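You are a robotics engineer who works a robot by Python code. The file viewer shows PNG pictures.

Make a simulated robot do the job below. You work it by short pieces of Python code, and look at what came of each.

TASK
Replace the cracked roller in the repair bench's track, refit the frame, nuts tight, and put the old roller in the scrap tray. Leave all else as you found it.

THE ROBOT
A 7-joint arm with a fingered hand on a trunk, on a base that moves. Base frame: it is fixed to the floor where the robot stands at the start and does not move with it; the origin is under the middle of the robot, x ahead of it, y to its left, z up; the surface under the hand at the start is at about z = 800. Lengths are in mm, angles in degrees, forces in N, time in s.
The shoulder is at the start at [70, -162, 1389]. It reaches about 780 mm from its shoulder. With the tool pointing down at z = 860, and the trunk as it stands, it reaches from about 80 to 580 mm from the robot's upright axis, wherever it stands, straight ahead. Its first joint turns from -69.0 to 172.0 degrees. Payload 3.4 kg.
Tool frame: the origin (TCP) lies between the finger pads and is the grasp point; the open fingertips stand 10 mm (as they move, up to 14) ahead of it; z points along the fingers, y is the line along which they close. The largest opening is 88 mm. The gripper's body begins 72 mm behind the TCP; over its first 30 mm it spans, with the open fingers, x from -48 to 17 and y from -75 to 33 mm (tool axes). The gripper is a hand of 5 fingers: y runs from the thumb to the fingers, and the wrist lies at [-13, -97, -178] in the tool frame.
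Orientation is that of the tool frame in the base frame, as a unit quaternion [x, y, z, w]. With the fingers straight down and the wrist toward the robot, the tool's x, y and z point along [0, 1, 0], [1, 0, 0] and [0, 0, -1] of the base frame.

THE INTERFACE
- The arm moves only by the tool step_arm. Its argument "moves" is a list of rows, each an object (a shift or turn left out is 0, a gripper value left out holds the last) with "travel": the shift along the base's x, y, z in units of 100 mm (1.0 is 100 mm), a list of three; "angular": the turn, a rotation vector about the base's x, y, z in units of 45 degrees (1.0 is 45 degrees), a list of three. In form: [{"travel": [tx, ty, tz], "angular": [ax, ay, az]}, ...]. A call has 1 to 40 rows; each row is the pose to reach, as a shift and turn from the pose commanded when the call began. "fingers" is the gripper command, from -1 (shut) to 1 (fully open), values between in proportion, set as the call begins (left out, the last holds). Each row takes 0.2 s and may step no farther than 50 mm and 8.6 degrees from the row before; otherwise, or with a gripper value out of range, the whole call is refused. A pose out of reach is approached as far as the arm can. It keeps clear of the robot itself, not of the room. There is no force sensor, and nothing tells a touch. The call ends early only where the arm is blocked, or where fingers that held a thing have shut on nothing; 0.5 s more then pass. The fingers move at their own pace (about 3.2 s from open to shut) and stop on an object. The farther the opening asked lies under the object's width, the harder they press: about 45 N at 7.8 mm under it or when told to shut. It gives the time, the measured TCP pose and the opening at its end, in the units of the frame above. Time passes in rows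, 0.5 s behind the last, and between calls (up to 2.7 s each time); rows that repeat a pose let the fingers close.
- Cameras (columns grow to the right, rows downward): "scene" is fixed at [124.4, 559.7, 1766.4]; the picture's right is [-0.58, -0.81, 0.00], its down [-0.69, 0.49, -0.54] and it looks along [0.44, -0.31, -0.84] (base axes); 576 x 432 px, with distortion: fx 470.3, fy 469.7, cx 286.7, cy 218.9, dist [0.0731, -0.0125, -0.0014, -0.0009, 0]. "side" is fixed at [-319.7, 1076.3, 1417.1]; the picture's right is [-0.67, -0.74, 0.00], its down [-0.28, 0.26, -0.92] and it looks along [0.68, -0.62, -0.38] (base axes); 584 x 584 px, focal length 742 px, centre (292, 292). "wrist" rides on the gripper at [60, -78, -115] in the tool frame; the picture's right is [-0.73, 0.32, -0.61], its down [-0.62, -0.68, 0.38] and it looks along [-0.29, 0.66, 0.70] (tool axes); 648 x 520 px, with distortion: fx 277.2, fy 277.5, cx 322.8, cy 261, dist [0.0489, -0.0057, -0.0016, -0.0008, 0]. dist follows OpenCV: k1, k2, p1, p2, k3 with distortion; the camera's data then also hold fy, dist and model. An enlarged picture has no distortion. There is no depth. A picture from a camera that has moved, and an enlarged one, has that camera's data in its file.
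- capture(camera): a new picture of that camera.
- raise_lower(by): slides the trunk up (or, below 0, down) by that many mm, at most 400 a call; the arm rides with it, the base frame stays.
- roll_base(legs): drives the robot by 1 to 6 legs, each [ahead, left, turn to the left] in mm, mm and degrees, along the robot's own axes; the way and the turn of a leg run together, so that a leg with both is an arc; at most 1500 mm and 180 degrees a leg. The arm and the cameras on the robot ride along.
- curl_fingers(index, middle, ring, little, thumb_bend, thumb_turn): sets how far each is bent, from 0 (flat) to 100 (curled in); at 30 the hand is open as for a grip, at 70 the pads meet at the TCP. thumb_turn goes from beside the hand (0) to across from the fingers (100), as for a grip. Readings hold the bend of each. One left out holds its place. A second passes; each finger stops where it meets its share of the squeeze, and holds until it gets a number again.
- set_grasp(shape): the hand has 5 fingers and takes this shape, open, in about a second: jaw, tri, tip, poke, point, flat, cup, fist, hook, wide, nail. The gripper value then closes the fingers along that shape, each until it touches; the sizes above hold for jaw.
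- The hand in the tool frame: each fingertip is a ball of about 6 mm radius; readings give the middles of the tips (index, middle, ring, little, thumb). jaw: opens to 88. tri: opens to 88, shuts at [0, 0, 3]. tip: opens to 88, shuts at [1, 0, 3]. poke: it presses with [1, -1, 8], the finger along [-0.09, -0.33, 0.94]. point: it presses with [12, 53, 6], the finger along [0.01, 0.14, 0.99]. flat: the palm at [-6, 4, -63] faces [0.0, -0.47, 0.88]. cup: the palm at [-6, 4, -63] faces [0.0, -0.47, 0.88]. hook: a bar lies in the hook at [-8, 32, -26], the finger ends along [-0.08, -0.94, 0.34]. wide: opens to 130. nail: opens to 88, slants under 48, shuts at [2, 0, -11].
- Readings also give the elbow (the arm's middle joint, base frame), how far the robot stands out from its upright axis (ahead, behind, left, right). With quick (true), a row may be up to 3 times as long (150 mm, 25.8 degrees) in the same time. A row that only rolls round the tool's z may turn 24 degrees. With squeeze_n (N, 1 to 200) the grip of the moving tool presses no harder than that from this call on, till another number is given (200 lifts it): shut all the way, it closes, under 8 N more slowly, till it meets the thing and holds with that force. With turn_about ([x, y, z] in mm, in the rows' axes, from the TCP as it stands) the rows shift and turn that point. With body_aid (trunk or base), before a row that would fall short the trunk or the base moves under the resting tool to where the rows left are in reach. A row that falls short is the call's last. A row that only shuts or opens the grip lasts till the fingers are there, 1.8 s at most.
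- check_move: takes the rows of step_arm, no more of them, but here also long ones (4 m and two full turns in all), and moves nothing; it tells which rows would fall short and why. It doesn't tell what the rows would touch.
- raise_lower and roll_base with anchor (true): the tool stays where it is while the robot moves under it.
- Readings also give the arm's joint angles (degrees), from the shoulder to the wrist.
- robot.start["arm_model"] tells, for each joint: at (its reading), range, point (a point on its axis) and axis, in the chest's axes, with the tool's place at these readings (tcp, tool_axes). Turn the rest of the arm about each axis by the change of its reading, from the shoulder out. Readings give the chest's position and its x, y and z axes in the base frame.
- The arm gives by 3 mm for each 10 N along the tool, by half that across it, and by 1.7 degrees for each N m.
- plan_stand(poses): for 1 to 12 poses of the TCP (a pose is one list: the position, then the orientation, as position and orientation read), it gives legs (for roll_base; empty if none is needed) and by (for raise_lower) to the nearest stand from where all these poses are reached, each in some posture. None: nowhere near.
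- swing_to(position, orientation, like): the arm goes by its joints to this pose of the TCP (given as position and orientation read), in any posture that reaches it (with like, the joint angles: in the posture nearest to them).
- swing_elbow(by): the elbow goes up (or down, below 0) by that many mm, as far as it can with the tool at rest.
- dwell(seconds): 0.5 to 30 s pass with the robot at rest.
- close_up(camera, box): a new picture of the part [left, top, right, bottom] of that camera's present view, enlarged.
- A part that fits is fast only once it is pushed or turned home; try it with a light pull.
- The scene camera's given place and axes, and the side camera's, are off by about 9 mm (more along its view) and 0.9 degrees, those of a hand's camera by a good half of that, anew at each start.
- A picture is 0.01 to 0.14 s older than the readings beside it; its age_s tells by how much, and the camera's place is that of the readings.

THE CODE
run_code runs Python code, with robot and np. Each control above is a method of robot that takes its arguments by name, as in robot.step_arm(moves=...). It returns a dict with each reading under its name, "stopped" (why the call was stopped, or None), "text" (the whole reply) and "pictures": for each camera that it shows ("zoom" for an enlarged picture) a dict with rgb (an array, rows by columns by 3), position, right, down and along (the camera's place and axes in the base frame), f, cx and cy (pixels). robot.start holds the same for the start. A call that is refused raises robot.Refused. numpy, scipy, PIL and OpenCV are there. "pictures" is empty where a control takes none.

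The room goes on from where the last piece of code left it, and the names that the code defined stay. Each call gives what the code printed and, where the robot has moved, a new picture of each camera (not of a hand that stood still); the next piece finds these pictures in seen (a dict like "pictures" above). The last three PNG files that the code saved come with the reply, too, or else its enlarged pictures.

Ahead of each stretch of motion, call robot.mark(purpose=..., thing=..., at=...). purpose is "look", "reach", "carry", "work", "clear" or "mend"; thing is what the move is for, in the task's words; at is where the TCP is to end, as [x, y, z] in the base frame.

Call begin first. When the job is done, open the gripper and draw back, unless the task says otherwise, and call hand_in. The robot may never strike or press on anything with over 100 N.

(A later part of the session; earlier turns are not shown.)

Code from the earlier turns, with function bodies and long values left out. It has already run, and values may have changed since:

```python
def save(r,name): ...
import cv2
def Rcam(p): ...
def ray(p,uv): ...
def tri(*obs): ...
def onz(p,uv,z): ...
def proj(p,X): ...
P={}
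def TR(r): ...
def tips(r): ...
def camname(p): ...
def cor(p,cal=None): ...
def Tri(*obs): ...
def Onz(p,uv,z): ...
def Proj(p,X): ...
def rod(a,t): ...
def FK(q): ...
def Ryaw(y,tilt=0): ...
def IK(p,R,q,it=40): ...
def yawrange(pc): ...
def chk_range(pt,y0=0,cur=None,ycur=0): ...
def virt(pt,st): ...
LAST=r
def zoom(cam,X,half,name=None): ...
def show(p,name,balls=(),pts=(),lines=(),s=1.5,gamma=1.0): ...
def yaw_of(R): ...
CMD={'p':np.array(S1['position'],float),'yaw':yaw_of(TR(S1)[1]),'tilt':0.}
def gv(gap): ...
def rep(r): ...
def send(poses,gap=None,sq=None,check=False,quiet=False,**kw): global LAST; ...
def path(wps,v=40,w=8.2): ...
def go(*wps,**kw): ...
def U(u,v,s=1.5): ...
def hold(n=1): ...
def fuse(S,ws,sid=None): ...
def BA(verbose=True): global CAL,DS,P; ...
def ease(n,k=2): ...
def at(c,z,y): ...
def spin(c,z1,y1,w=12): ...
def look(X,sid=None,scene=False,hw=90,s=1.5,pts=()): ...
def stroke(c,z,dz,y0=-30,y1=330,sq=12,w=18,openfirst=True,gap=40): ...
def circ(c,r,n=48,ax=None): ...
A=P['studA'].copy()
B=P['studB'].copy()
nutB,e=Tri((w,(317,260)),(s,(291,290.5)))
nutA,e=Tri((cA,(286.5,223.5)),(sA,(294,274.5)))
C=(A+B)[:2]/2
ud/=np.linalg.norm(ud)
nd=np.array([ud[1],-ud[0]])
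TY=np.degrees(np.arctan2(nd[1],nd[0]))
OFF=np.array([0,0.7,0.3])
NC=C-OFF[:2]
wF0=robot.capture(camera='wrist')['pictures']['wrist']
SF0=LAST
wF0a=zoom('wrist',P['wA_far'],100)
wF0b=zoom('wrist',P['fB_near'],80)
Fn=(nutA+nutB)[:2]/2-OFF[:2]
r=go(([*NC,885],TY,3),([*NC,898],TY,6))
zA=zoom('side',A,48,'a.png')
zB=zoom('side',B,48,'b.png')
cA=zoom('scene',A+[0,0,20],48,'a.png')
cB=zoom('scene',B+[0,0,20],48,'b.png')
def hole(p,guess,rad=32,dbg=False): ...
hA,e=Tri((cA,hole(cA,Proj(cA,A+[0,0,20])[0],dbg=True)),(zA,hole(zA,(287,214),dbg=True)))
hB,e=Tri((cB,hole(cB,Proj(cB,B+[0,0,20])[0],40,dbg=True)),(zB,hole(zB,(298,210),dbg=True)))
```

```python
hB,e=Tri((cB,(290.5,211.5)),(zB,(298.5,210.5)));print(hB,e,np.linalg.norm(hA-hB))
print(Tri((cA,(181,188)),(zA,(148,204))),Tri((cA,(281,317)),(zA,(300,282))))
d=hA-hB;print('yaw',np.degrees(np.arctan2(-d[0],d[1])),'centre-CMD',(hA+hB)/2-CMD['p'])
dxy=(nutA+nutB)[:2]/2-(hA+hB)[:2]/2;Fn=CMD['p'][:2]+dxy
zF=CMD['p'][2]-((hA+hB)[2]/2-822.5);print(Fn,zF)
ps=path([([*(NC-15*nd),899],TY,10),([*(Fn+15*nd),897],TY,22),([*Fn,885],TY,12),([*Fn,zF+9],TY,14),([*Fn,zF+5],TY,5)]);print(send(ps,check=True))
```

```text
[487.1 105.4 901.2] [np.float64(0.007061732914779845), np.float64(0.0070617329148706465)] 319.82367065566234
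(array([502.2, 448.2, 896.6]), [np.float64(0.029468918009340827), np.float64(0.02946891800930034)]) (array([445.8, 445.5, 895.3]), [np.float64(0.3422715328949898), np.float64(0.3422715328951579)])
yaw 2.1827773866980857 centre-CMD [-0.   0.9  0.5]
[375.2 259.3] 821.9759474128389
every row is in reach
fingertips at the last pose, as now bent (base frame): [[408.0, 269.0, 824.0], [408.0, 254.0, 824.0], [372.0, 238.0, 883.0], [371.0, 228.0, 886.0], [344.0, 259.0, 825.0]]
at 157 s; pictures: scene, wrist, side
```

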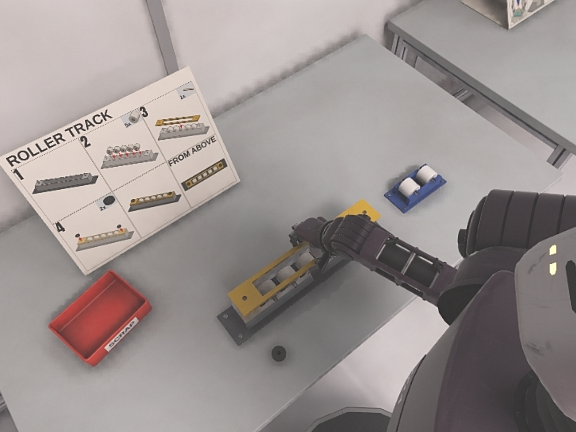

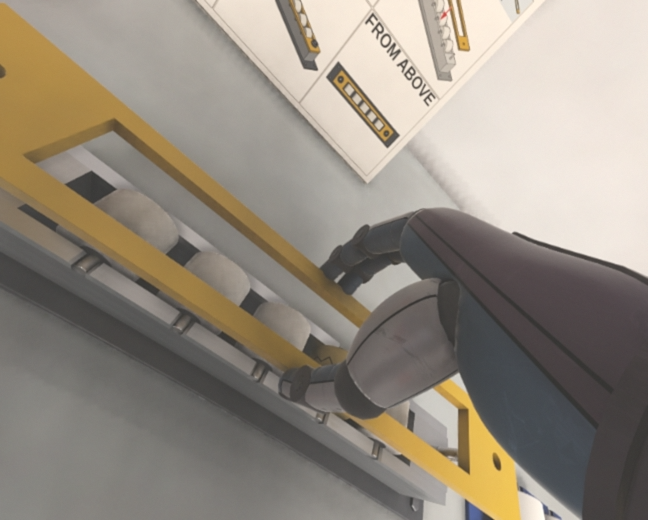

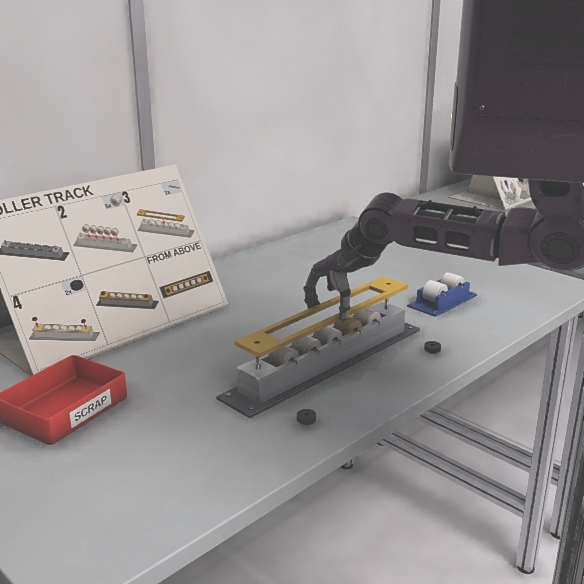

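```python
ps+= [(np.array([*Fn,zF+k]),TY,0.) for k in (3,1.2,-0.3)]
r=send(ps);print(r['joint angles'],r['elbow'])
zA=zoom('side',nutA,48,'a.png');zB=zoom('side',nutB,48,'b.png');cA=zoom('scene',nutA,48,'c.png')
```

```text
t 160.5 p [374.2 259.3 821.7] dp [-1.  0.  0.] yaw 2.4 dR [0.  0.  0.2] gap 46.3 stop None
[-34.9, 12.1, 4.3, 102.0, -12.3, -36.4, 42.1] [72.4, 139.8, 1125.3]
at 160 s; pictures: scene, wrist, side, a.png, b.png, c.png
```

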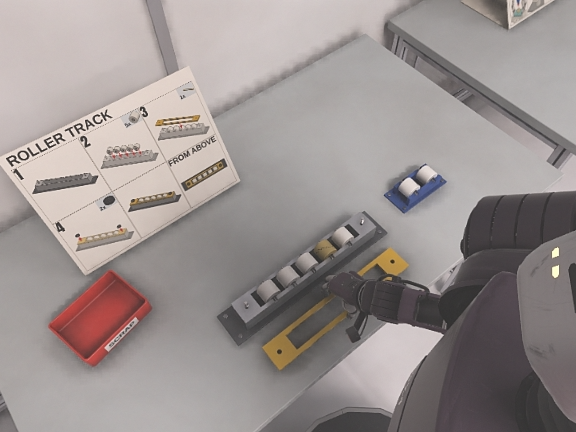

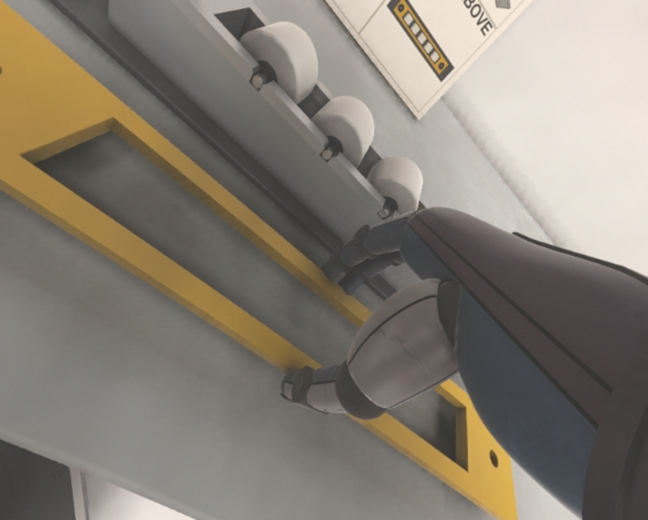

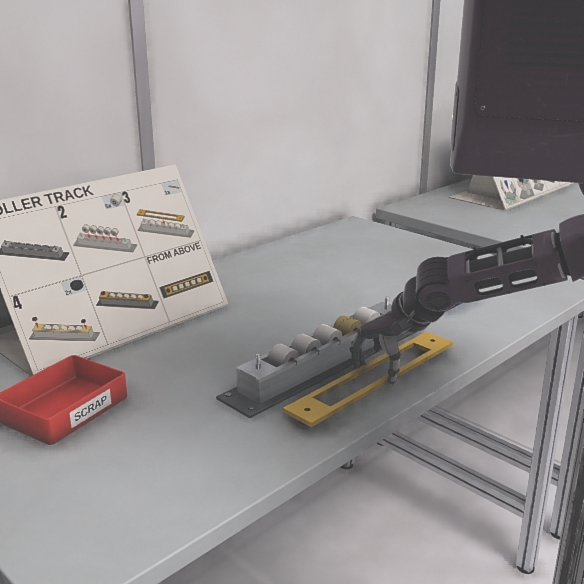

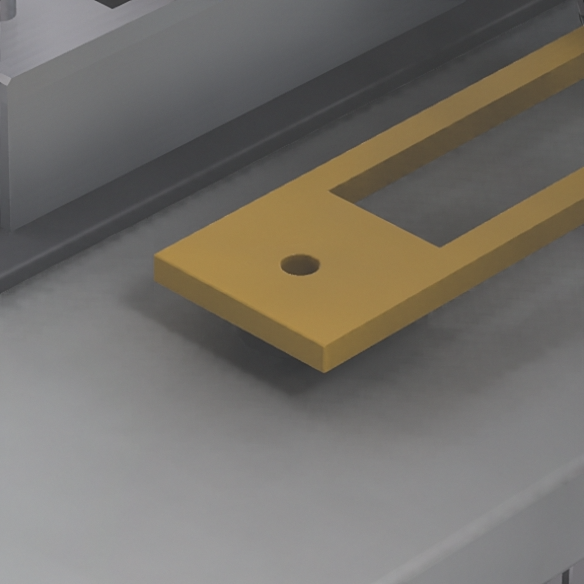

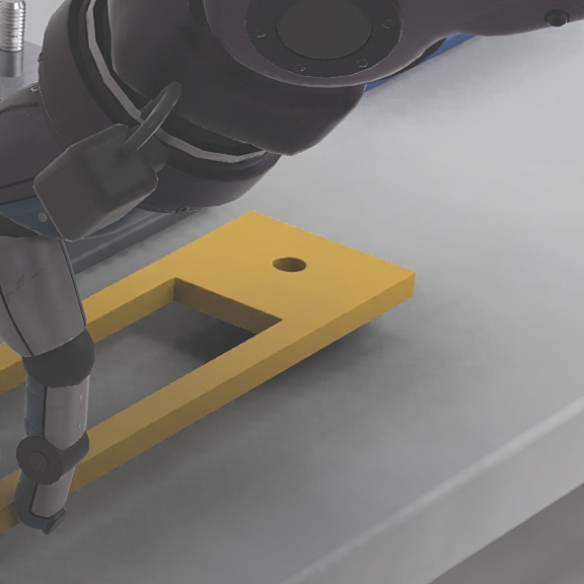

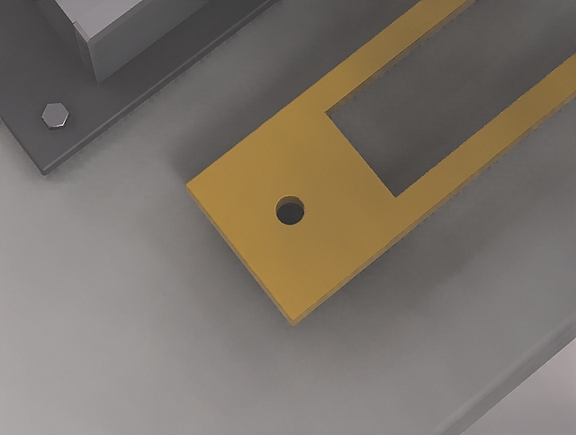

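```python
cB=zoom('scene',nutB,48)
hA,e=Tri((cA,hole(cA,(290,210))),(zA,hole(zA,(300,265))));print(hA,e,nutA)
hB,e=Tri((cB,hole(cB,Proj(cB,nutB+[0,0,8])[0],dbg=True)),(zB,(289.5,264.5)));print(hB,e,nutB)
R4=np.array([*(C-52*ud),847])
sR=zoom('side',R4+[0,26,0],48);cR=zoom('scene',R4,48);wR=zoom('wrist',[*(C+40*ud),847],100);fuse(LAST,[wR])
U3=np.array([*ud,0]);N3=np.array([*nd,0]);Z3=np.array([0,0,1.])
def roller(c,r=19,L=32,ra=3,La=52,n=None,u=None):
    n=N3 if n is None else n;u=np.cross(Z3,n);u/=np.linalg.norm(u);z=np.cross(n,u)
    return [circ(c+s*n*L/2,r,ax=(u,z)) for s in (-1,1)]+[circ(c+s*n*La/2,ra,ax=(u,z)) for s in (-1,1)]
Ls=sum([roller(np.array([*(C+k*52*ud),847])) for k in (-2,-1,0,1,2)],[])
show(sR,'a.png',lines=Ls);show(cR,'b.png',lines=Ls,s=1.7);show(wR,'c.png',lines=Ls)
```

```text
[367.7 419.3 822.3] [np.float64(0.08629374618230852), np.float64(0.08629374618230311)] [368.4 420.5 814.5]
ell [291.6 201.5] [24.6 28.4]
[383.6  99.5 822.3] [np.float64(0.03949221467916758), np.float64(0.03949221467933319)] [382.   99.8 814.5]
at 160 s; pictures: a.png, b.png, c.png
```

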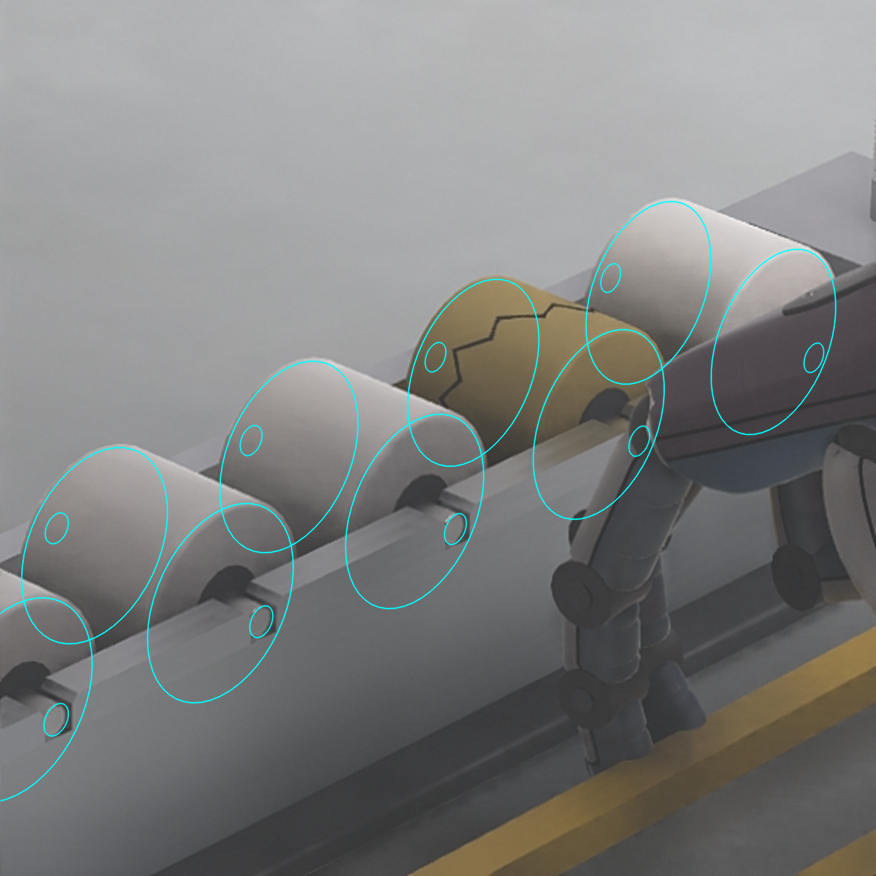

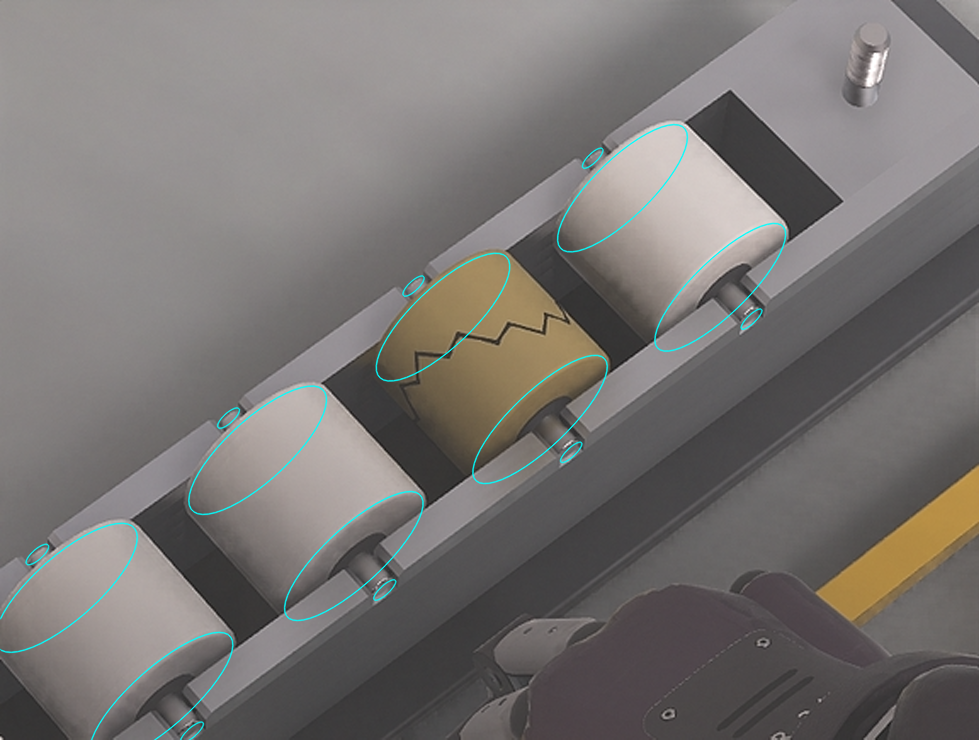

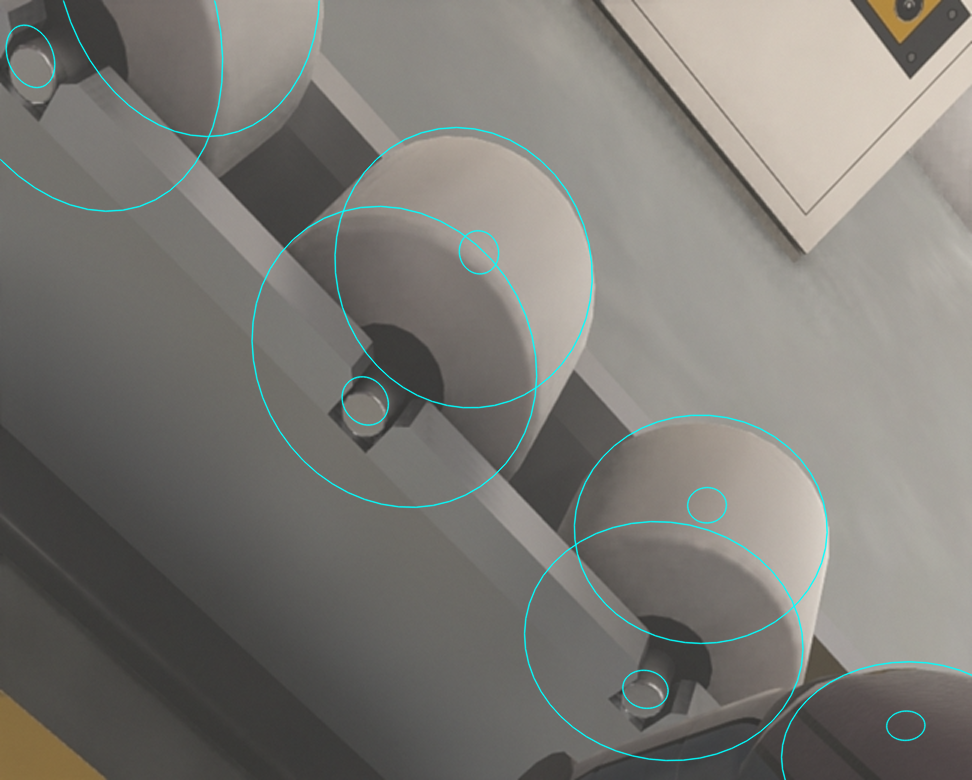

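```python
FPUT=dict(CMD)
robot.mark(purpose='clear',thing='frame',at=[*Fn,850])
send(hold(1),gap=70)
go(([*Fn,845],TY,12),quiet=True)
OFF=np.array([-0.7,0.5,0.2]);NR=R4[:2]-OFF[:2]
robot.mark(purpose='reach',thing='cracked roller',at=[*NR,862])
r=go(([*(Fn+8*nd),885],TY,22),([*(Fn+35*nd-18*ud),897],TY),([*(NR-8*nd),895],TY),([*NR,880],TY,10),([*NR,862],TY,6),gap=48)
w,s,_=look(R4+[0,0,12],s=1.3,hw=100)
```

```text
t 162.0 p [374.7 259.7 822.2] dp [-0.5  0.4  0.5] yaw 2.4 dR [0.  0.  0.2] gap 72.0 stop None
t 165.4 p [484.5 213.1 862.8] dp [0.6 0.6 0.8] yaw 2.4 dR [0.  0.  0.2] gap 46.5 stop None
fused [484.1 212.1 863.2] -CMD [ 0.2 -0.5  1.2] tips [[7.1, 28.9, 4.1], [-6.8, 30.5, 3.2], [0.0, -30.1, 3.3]]
at 165 s; pictures: scene, wrist, side, a.png, b.png
```

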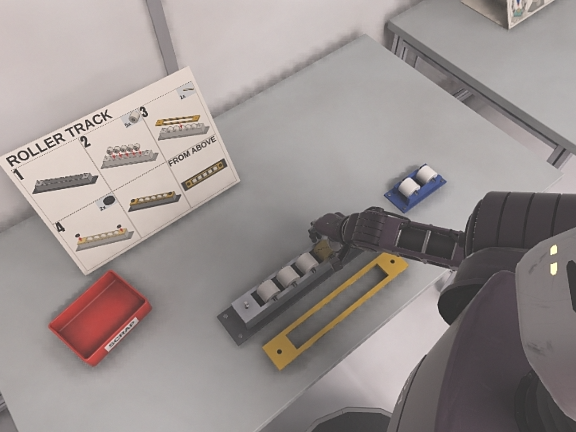

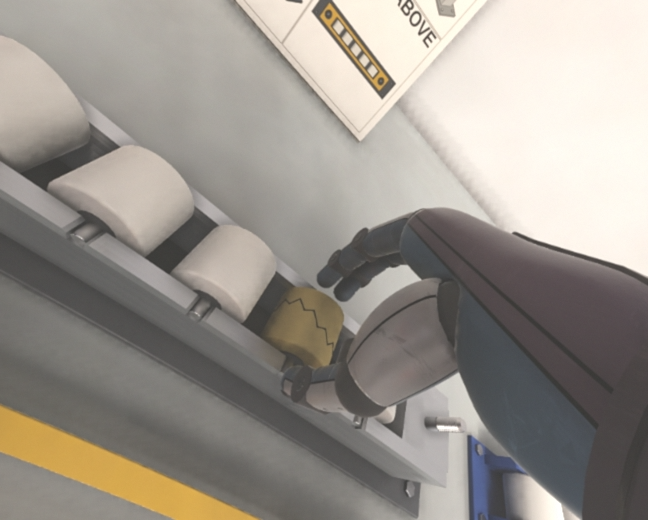

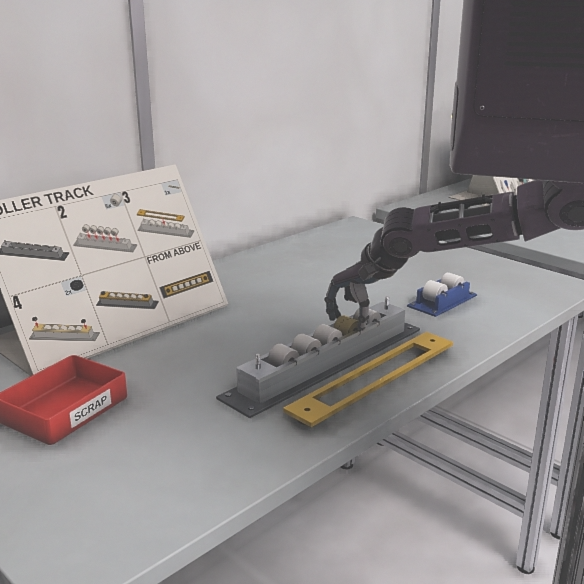

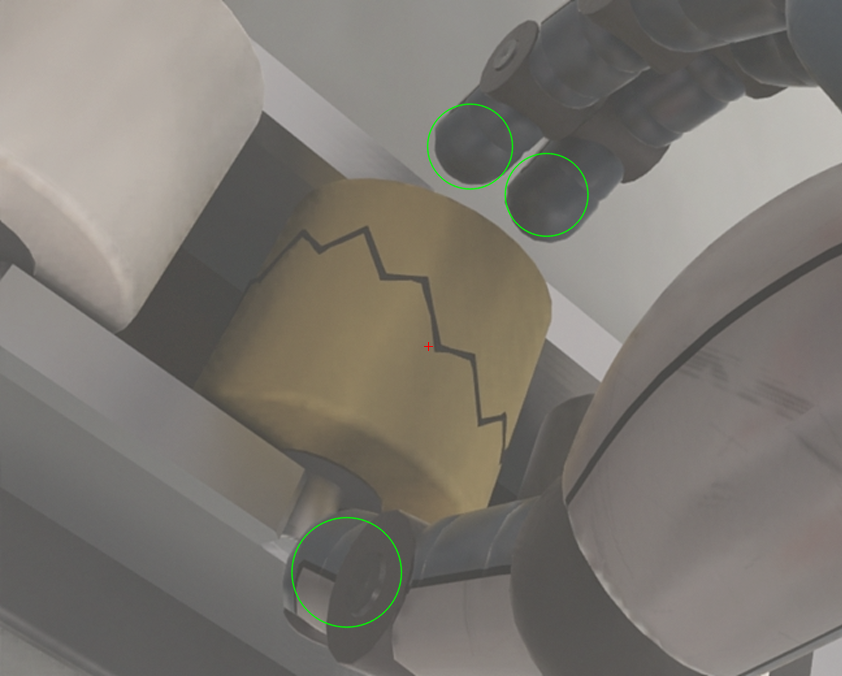

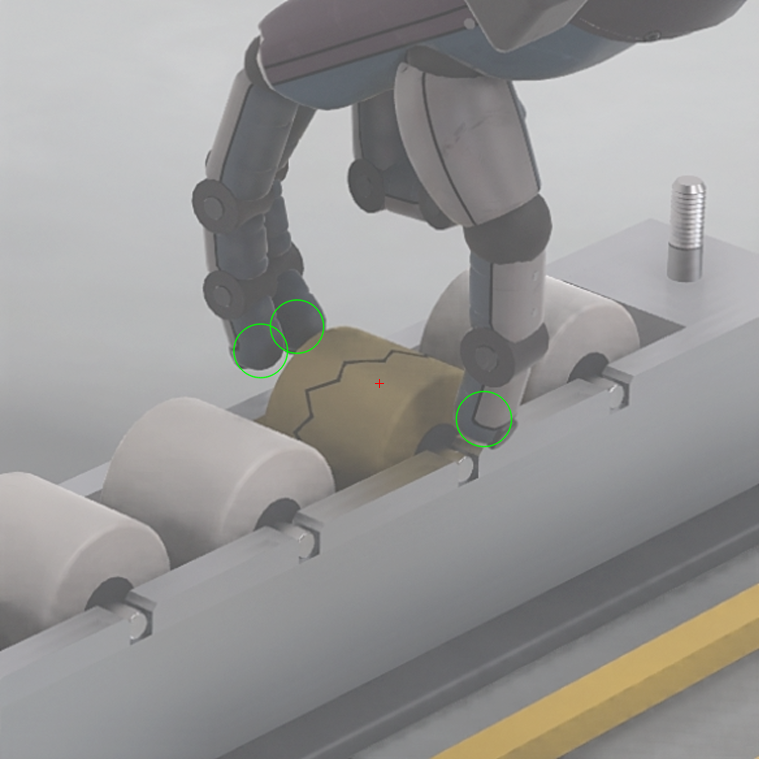

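```python
r=send([(np.array([*NR,861.0]),TY,0.)],quiet=True,gap=40)
r=send(hold(1),gap=0,sq=15);print(r['fingertips']);RGRIP=dict(CMD)
wR0=zoom('wrist',R4+[0,0,12],100);fuse(LAST,[wR0]);SR0=LAST
TP=np.array([643,640.])
robot.mark(purpose='carry',thing='cracked roller to the scrap tray',at=[*TP,838])
r=go(([*NR,871],TY,3.5),([*NR,910],TY,10));print(r['fingertips'])
w,s,_=look(np.array([*R4[:2],895]),s=1.2,hw=100)
for z in (930,950,970,990):
    print(z,send(path([([*(NR+[15,30]),935],TY+4),([*TP,z],38)]),check=True).split('\n')[0])
```

```text
t 167.6 p [483.2 214.  861.9] dp [-0.7  1.5  0.9] yaw 2.4 dR [0.  0.  0.2] gap 28.1 stop None
[[8.2, 19.5, 2.2], [-8.2, 18.4, 2.7], [-21.2, -5.8, -51.3], [-30.4, -7.1, -55.8], [-0.2, -22.2, 1.5]]
t 169.4 p [483.7 213.7 910.9] dp [-0.2  1.2  0.9] yaw 2.4 dR [0.  0.  0.2] gap 27.6 stop None
[[8.2, 19.5, 2.2], [-8.2, 18.4, 2.7], [-21.1, -5.3, -53.6], [-31.0, -6.4, -58.7], [-0.2, -23.1, 2.3]]
fused [483.8 212.7 911.2] -CMD [-0.1  0.1  1.2] tips [[8.2, 19.5, 2.2], [-8.2, 18.4, 2.7], [-0.2, -23.1, 2.3]]
930 would fall short: row 13 (row 13: the arm is stretched; short by 3.0 mm and 0.0 degrees; the last pose is in reach with the trunk moved by -150.0 mm; with body_aid the robot looks for a place from which the rows are in reach)
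950 every row is in reach
970 every row is in reach
990 every row is in reach
at 169 s; pictures: scene, wrist, side, a.png, b.png
```

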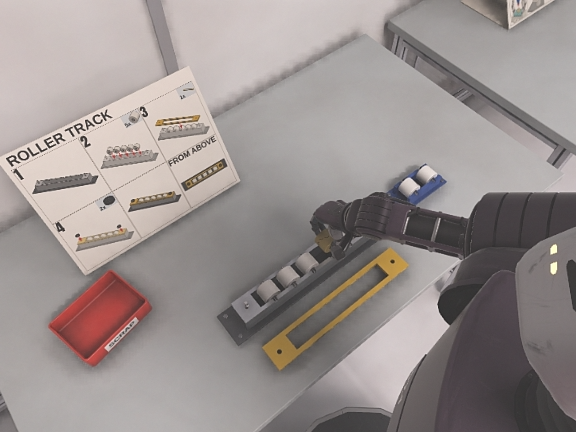

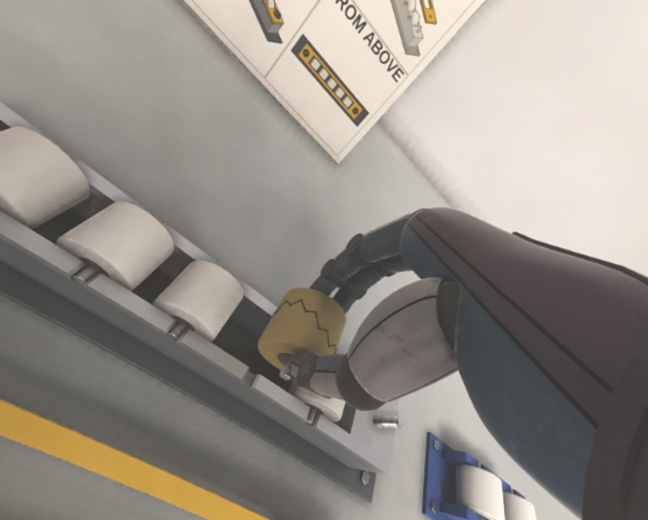

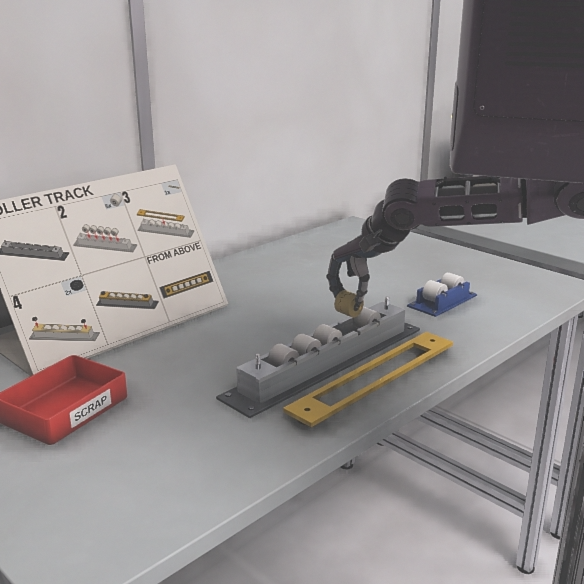

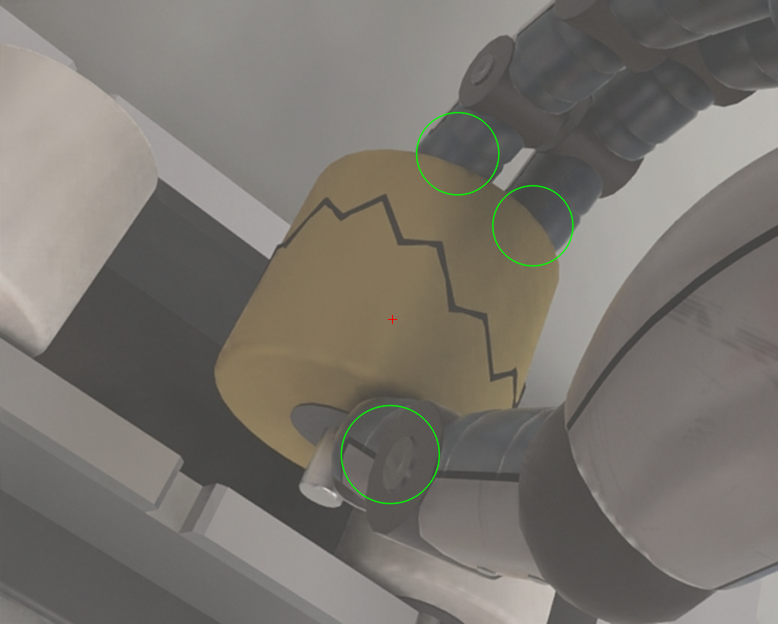

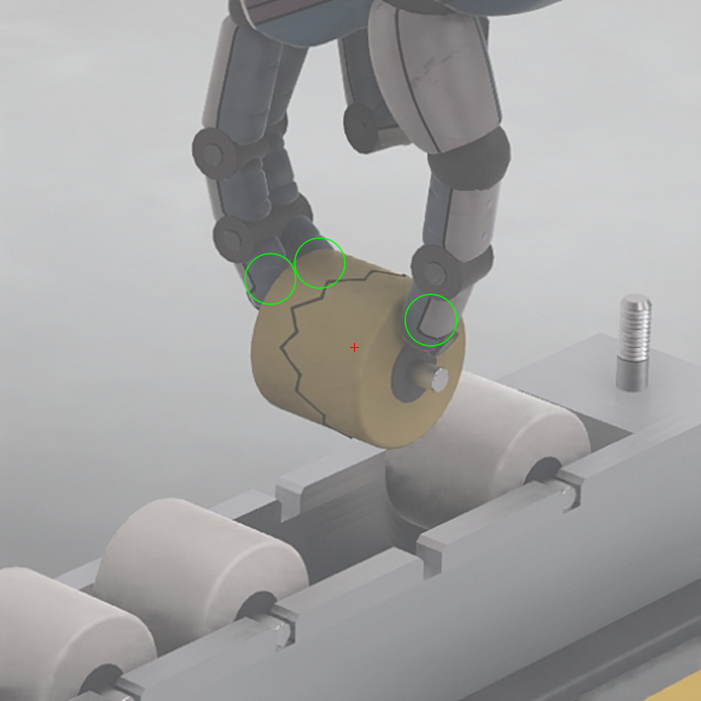

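```python
ax,e=Tri((w,U(321,494,1.2)),(s,U(440,379,1.2)));print('axle end',ax,e,'expected',R4+[0,0,49]-26*N3)
r=go(([*(NR+[8,14]),926],TY+2),([*(NR+[22,45]),940],TY+6),([*(TP-[7,19]),960],37),([*TP,960],38));print(r['joint angles'],r['elbow'])
assert r['finger_gap']>24
z0=r['position'][2];ch0=r['trunk travel left (down, up)']
r=robot.raise_lower(by=-110);LAST=r;CMD['p']=CMD['p']-[0,0,110];rep(r);print(ch0,r['trunk travel left (down, up)'],r['elbow'])
w,s,c=look(np.array([*TP,835]),s=1,hw=140,scene=True)
```

```text
axle end [457.3 211.  894.8] [np.float64(0.13243583437075437), np.float64(0.13243583437088255)] expected [457.3 211.9 896. ]
t 173.3 p [641.6 638.7 960.2] dp [-1.4 -1.3  0.2] yaw 38.0 dR [-0.1  0.3  0. ] gap 27.6 stop None
[48.5, 1.7, -27.1, 36.3, 16.1, -45.2, 8.4] [382.4, 400.3, 1203.4]
t 175.2 p [639.7 638.8 850.3] dp [-3.3 -1.2  0.3] yaw 38.0 dR [-0.1  0.3  0. ] gap 27.2 stop None
[-875.0, 65.0] [-765.0, 175.0] [381.6, 398.4, 1088.3]
fused [639.7 638.4 850.2] -CMD [-3.3 -1.6  0.2] tips [[5.8, 18.3, 2.7], [-8.2, 19.3, 4.2], [-0.2, -22.1, 2.3]]
at 175 s; pictures: scene, wrist, side, a.png, b.png, c.png
```

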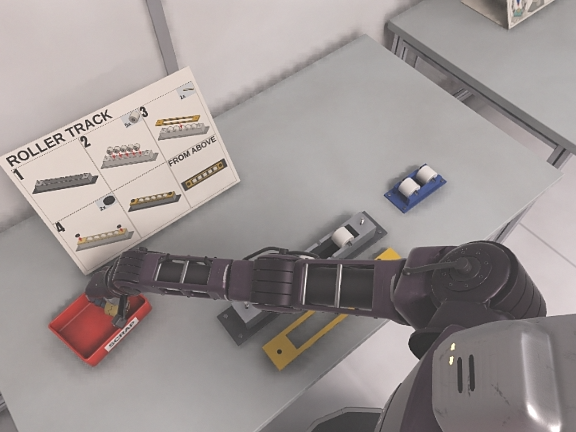

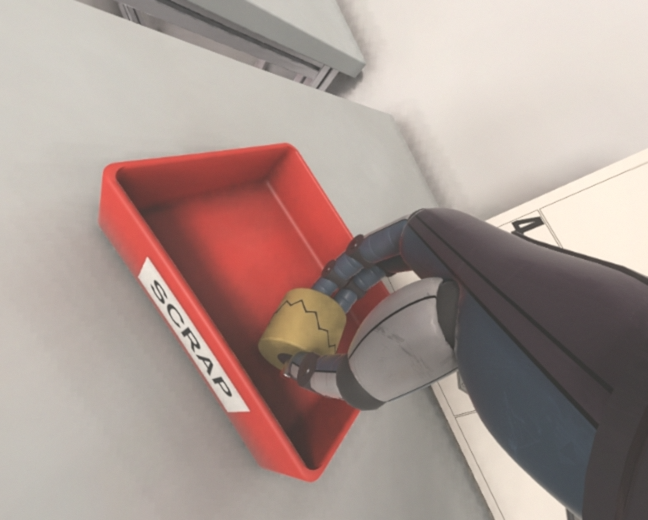

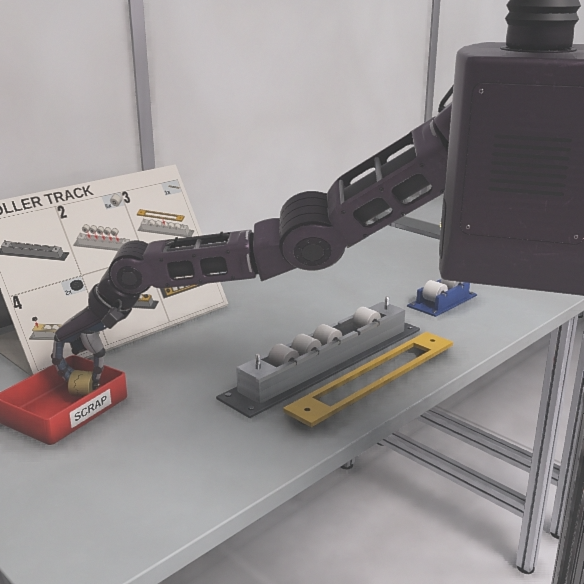

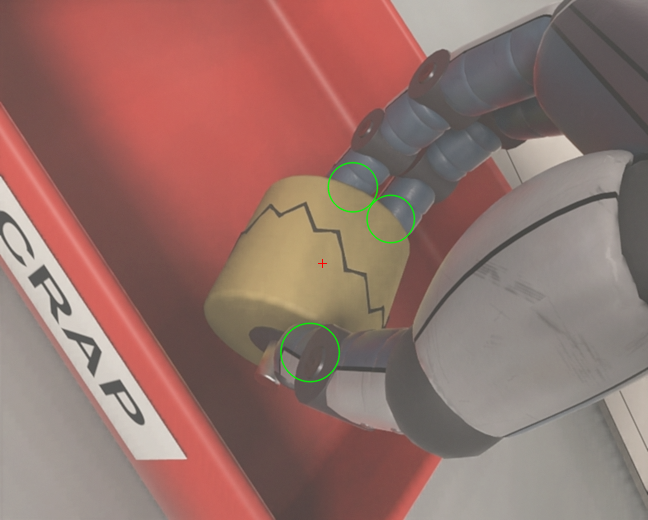

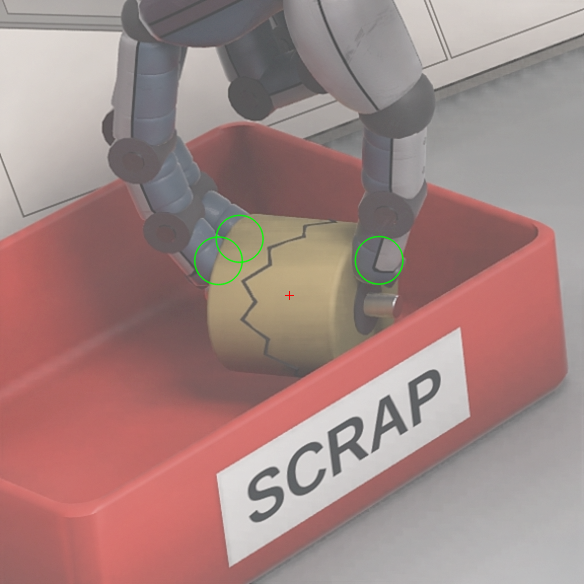

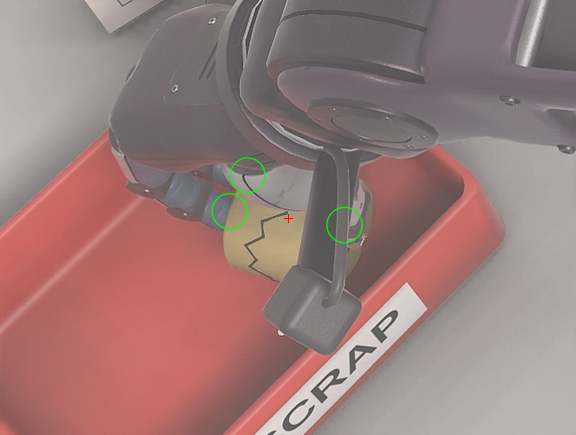

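```python
TP=TP+[3,2]
go(([*TP,839],38,4))
robot.mark(purpose='clear',thing='cracked roller',at=[*TP,890])
send(hold(1),gap=48)
SP=np.array([506.2,-65.9,830.4]);NSP=SP[:2]-OFF[:2]
go(([*(TP-[2,2]),885],38,16),quiet=True)
robot.mark(purpose='reach',thing='spare roller',at=[*NSP,845])
ps=path([([*(TP-[12,30]),915],36),([580,400,935],25,45),([*(NSP+[8,60]),915],TY+3,45),([*(NSP+[1,10]),892],TY,30),([*NSP,868],TY,14)]);c=send(ps,check=True);print(c);assert c.startswith('every')
r=send(ps);print(r['joint angles'],r['elbow'])
w,s,c=look(SP,s=1.3,hw=100,scene=True)
t=tips(LAST)[[0,1,4]]
show(w,'a.png',t,lines=roller(SP,19.5),s=1.3);show(s,'b.png',t,lines=roller(SP,19.5),s=1.3);show(c,'c.png',t,lines=roller(SP,19.5),s=1.3)
```

```text
t 176.2 p [643.8 641.  839.8] dp [-2.2 -1.   0.8] yaw 38.0 dR [-0.   0.3  0. ] gap 27.2 stop None
t 177.6 p [643.9 640.9 838.9] dp [-2.1 -1.1 -0.1] yaw 38.0 dR [-0.1  0.3  0. ] gap 48.6 stop None
every row is in reach
fingertips at the last pose, as now bent (base frame): [[535.0, -59.0, 864.0], [535.0, -74.0, 865.0], [500.0, -88.0, 914.0], [499.0, -97.0, 920.0], [474.0, -68.0, 865.0]]
t 184.1 p [505.1 -66.1 869.2] dp [-1.8  0.3  1.2] yaw 2.4 dR [0.3 0.  0. ] gap 48.6 stop None
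[-42.2, 43.4, 49.1, 75.4, 74.9, -44.6, -26.3] [173.3, 15.2, 1110.0]
fused [505.1 -66.5 868.8] -CMD [-1.8 -0.1  0.8] tips [[7.3, 29.8, 3.4], [-7.8, 29.6, 3.5], [-0.2, -31.5, 3.3]]
at 184 s; pictures: scene, wrist, side, a.png, b.png, c.png
```

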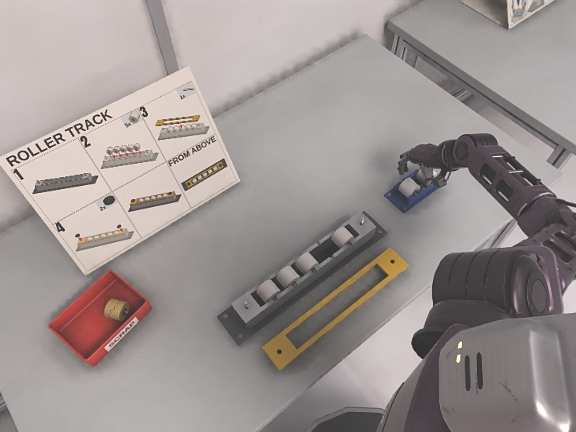

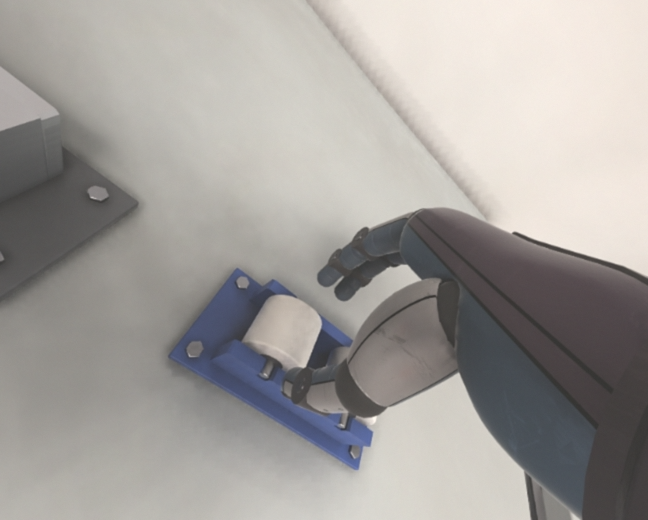

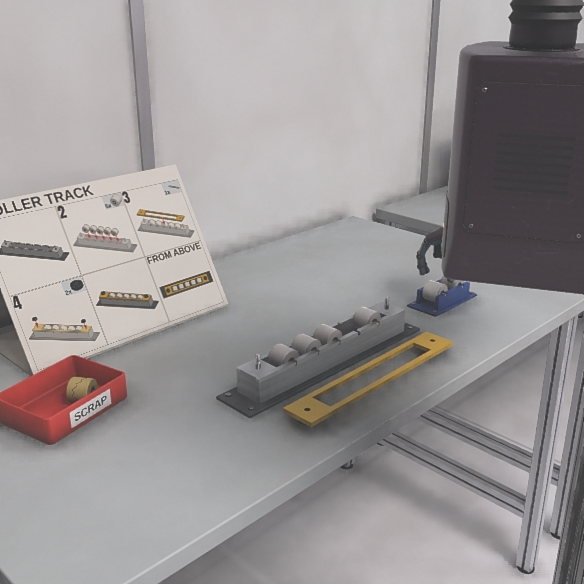

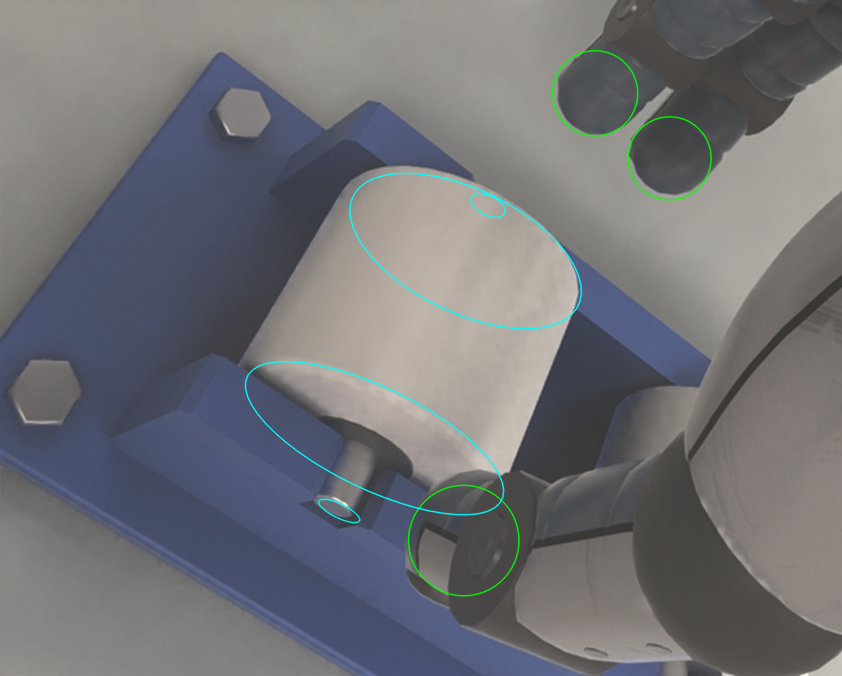

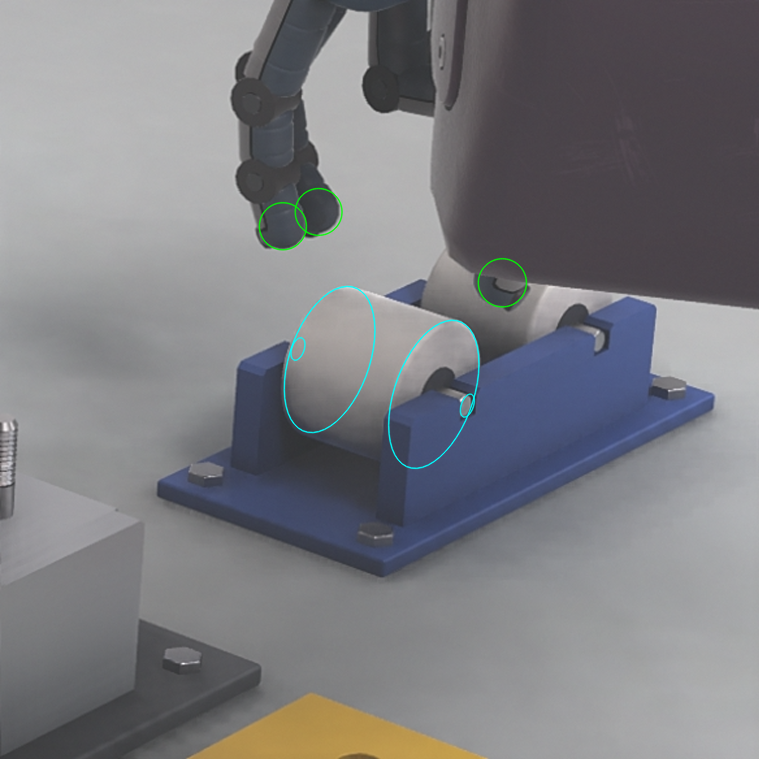

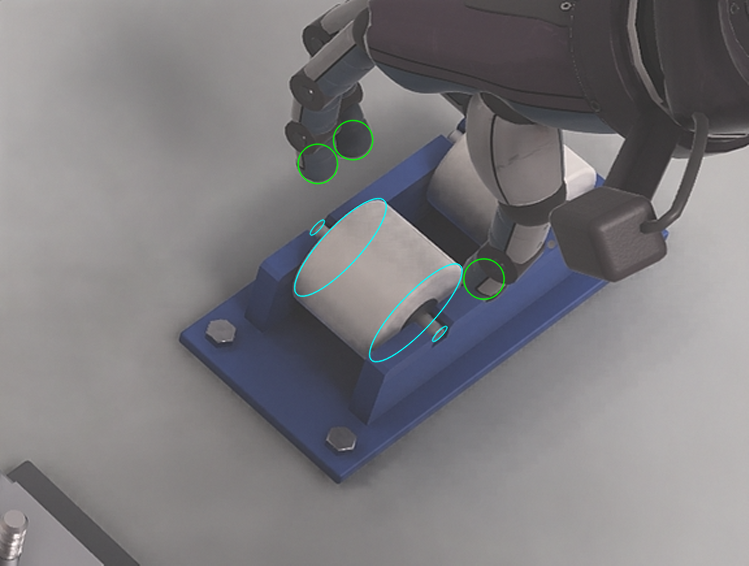

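```python
NSP=np.array([508.0,-66.1])
go(([*NSP,853],TY,8),([*NSP,844.4],TY,4.5),gap=43)
r=send(hold(1),gap=0,sq=15);print(r['fingertips'])
robot.mark(purpose='carry',thing='new roller into the track',at=[*NR,861])
r=go(([*NSP,854],TY,3.5),([*NSP,890],TY,12));print(r['fingertips']);assert r['finger_gap']>24
ps=path([([*(NSP+[-1,12]),915],TY,28),([*(NSP+[-4,50]),932],TY),([*(NR+[3,-45]),932],TY),([*(NR+[0,-10]),922],TY),([*NR,905],TY,20),([*NR,889],TY,8)]);c=send(ps,check=True);print(c);assert c.startswith('every')
r=send(ps);print(r['joint angles'],r['elbow'])
Xe=R4+[0,0,27]
w,s,c=look(Xe,s=1.3,hw=100,scene=True)
t=tips(LAST)[[0,1,4]]
show(w,'a.png',lines=roller(Xe,19.5),s=1.5);show(s,'b.png',lines=roller(Xe,19.5),s=1.5);show(c,'c.png',lines=roller(Xe,19.5),s=1.5)
```

```text
t 185.3 p [506.8 -66.7 845.5] dp [-1.2 -0.6  1.1] yaw 2.4 dR [ 0.4  0.1 -0. ] gap 43.4 stop None
t 186.8 p [507.  -66.7 845.8] dp [-1.  -0.6  1.4] yaw 2.4 dR [ 0.3  0.  -0.1] gap 27.6 stop None
[[6.5, 19.9, 3.2], [-7.3, 20.3, 2.7], [-21.5, -5.9, -51.4], [-29.8, -5.5, -55.9], [0.6, -20.7, 2.2]]
t 188.6 p [506.5 -66.9 889.7] dp [-1.5 -0.8 -0.3] yaw 2.4 dR [ 0.2  0.1 -0.1] gap 27.6 stop None
[[6.5, 19.9, 3.2], [-7.3, 20.3, 2.7], [-20.4, -4.8, -54.1], [-30.4, -4.8, -58.5], [0.1, -20.4, 2.1]]
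every row is in reach
fingertips at the last pose, as now bent (base frame): [[502.0, 220.0, 886.0], [502.0, 206.0, 886.0], [478.0, 191.0, 943.0], [478.0, 181.0, 947.0], [461.0, 211.0, 887.0]]
t 191.4 p [482.4 212.7 888.7] dp [-1.5  0.2 -0.3] yaw 2.4 dR [ 0.2  0.1 -0.1] gap 27.6 stop None
[-31.5, 31.9, 21.4, 126.2, 18.8, -67.9, 33.3] [157.3, 66.8, 1046.6]
fused [481.7 212.9 888.5] -CMD [-2.2  0.4 -0.5] tips [[6.5, 19.9, 3.2], [-8.1, 18.9, 3.3], [0.8, -22.1, 2.3]]
at 191 s; pictures: scene, wrist, side, a.png, b.png, c.png
```

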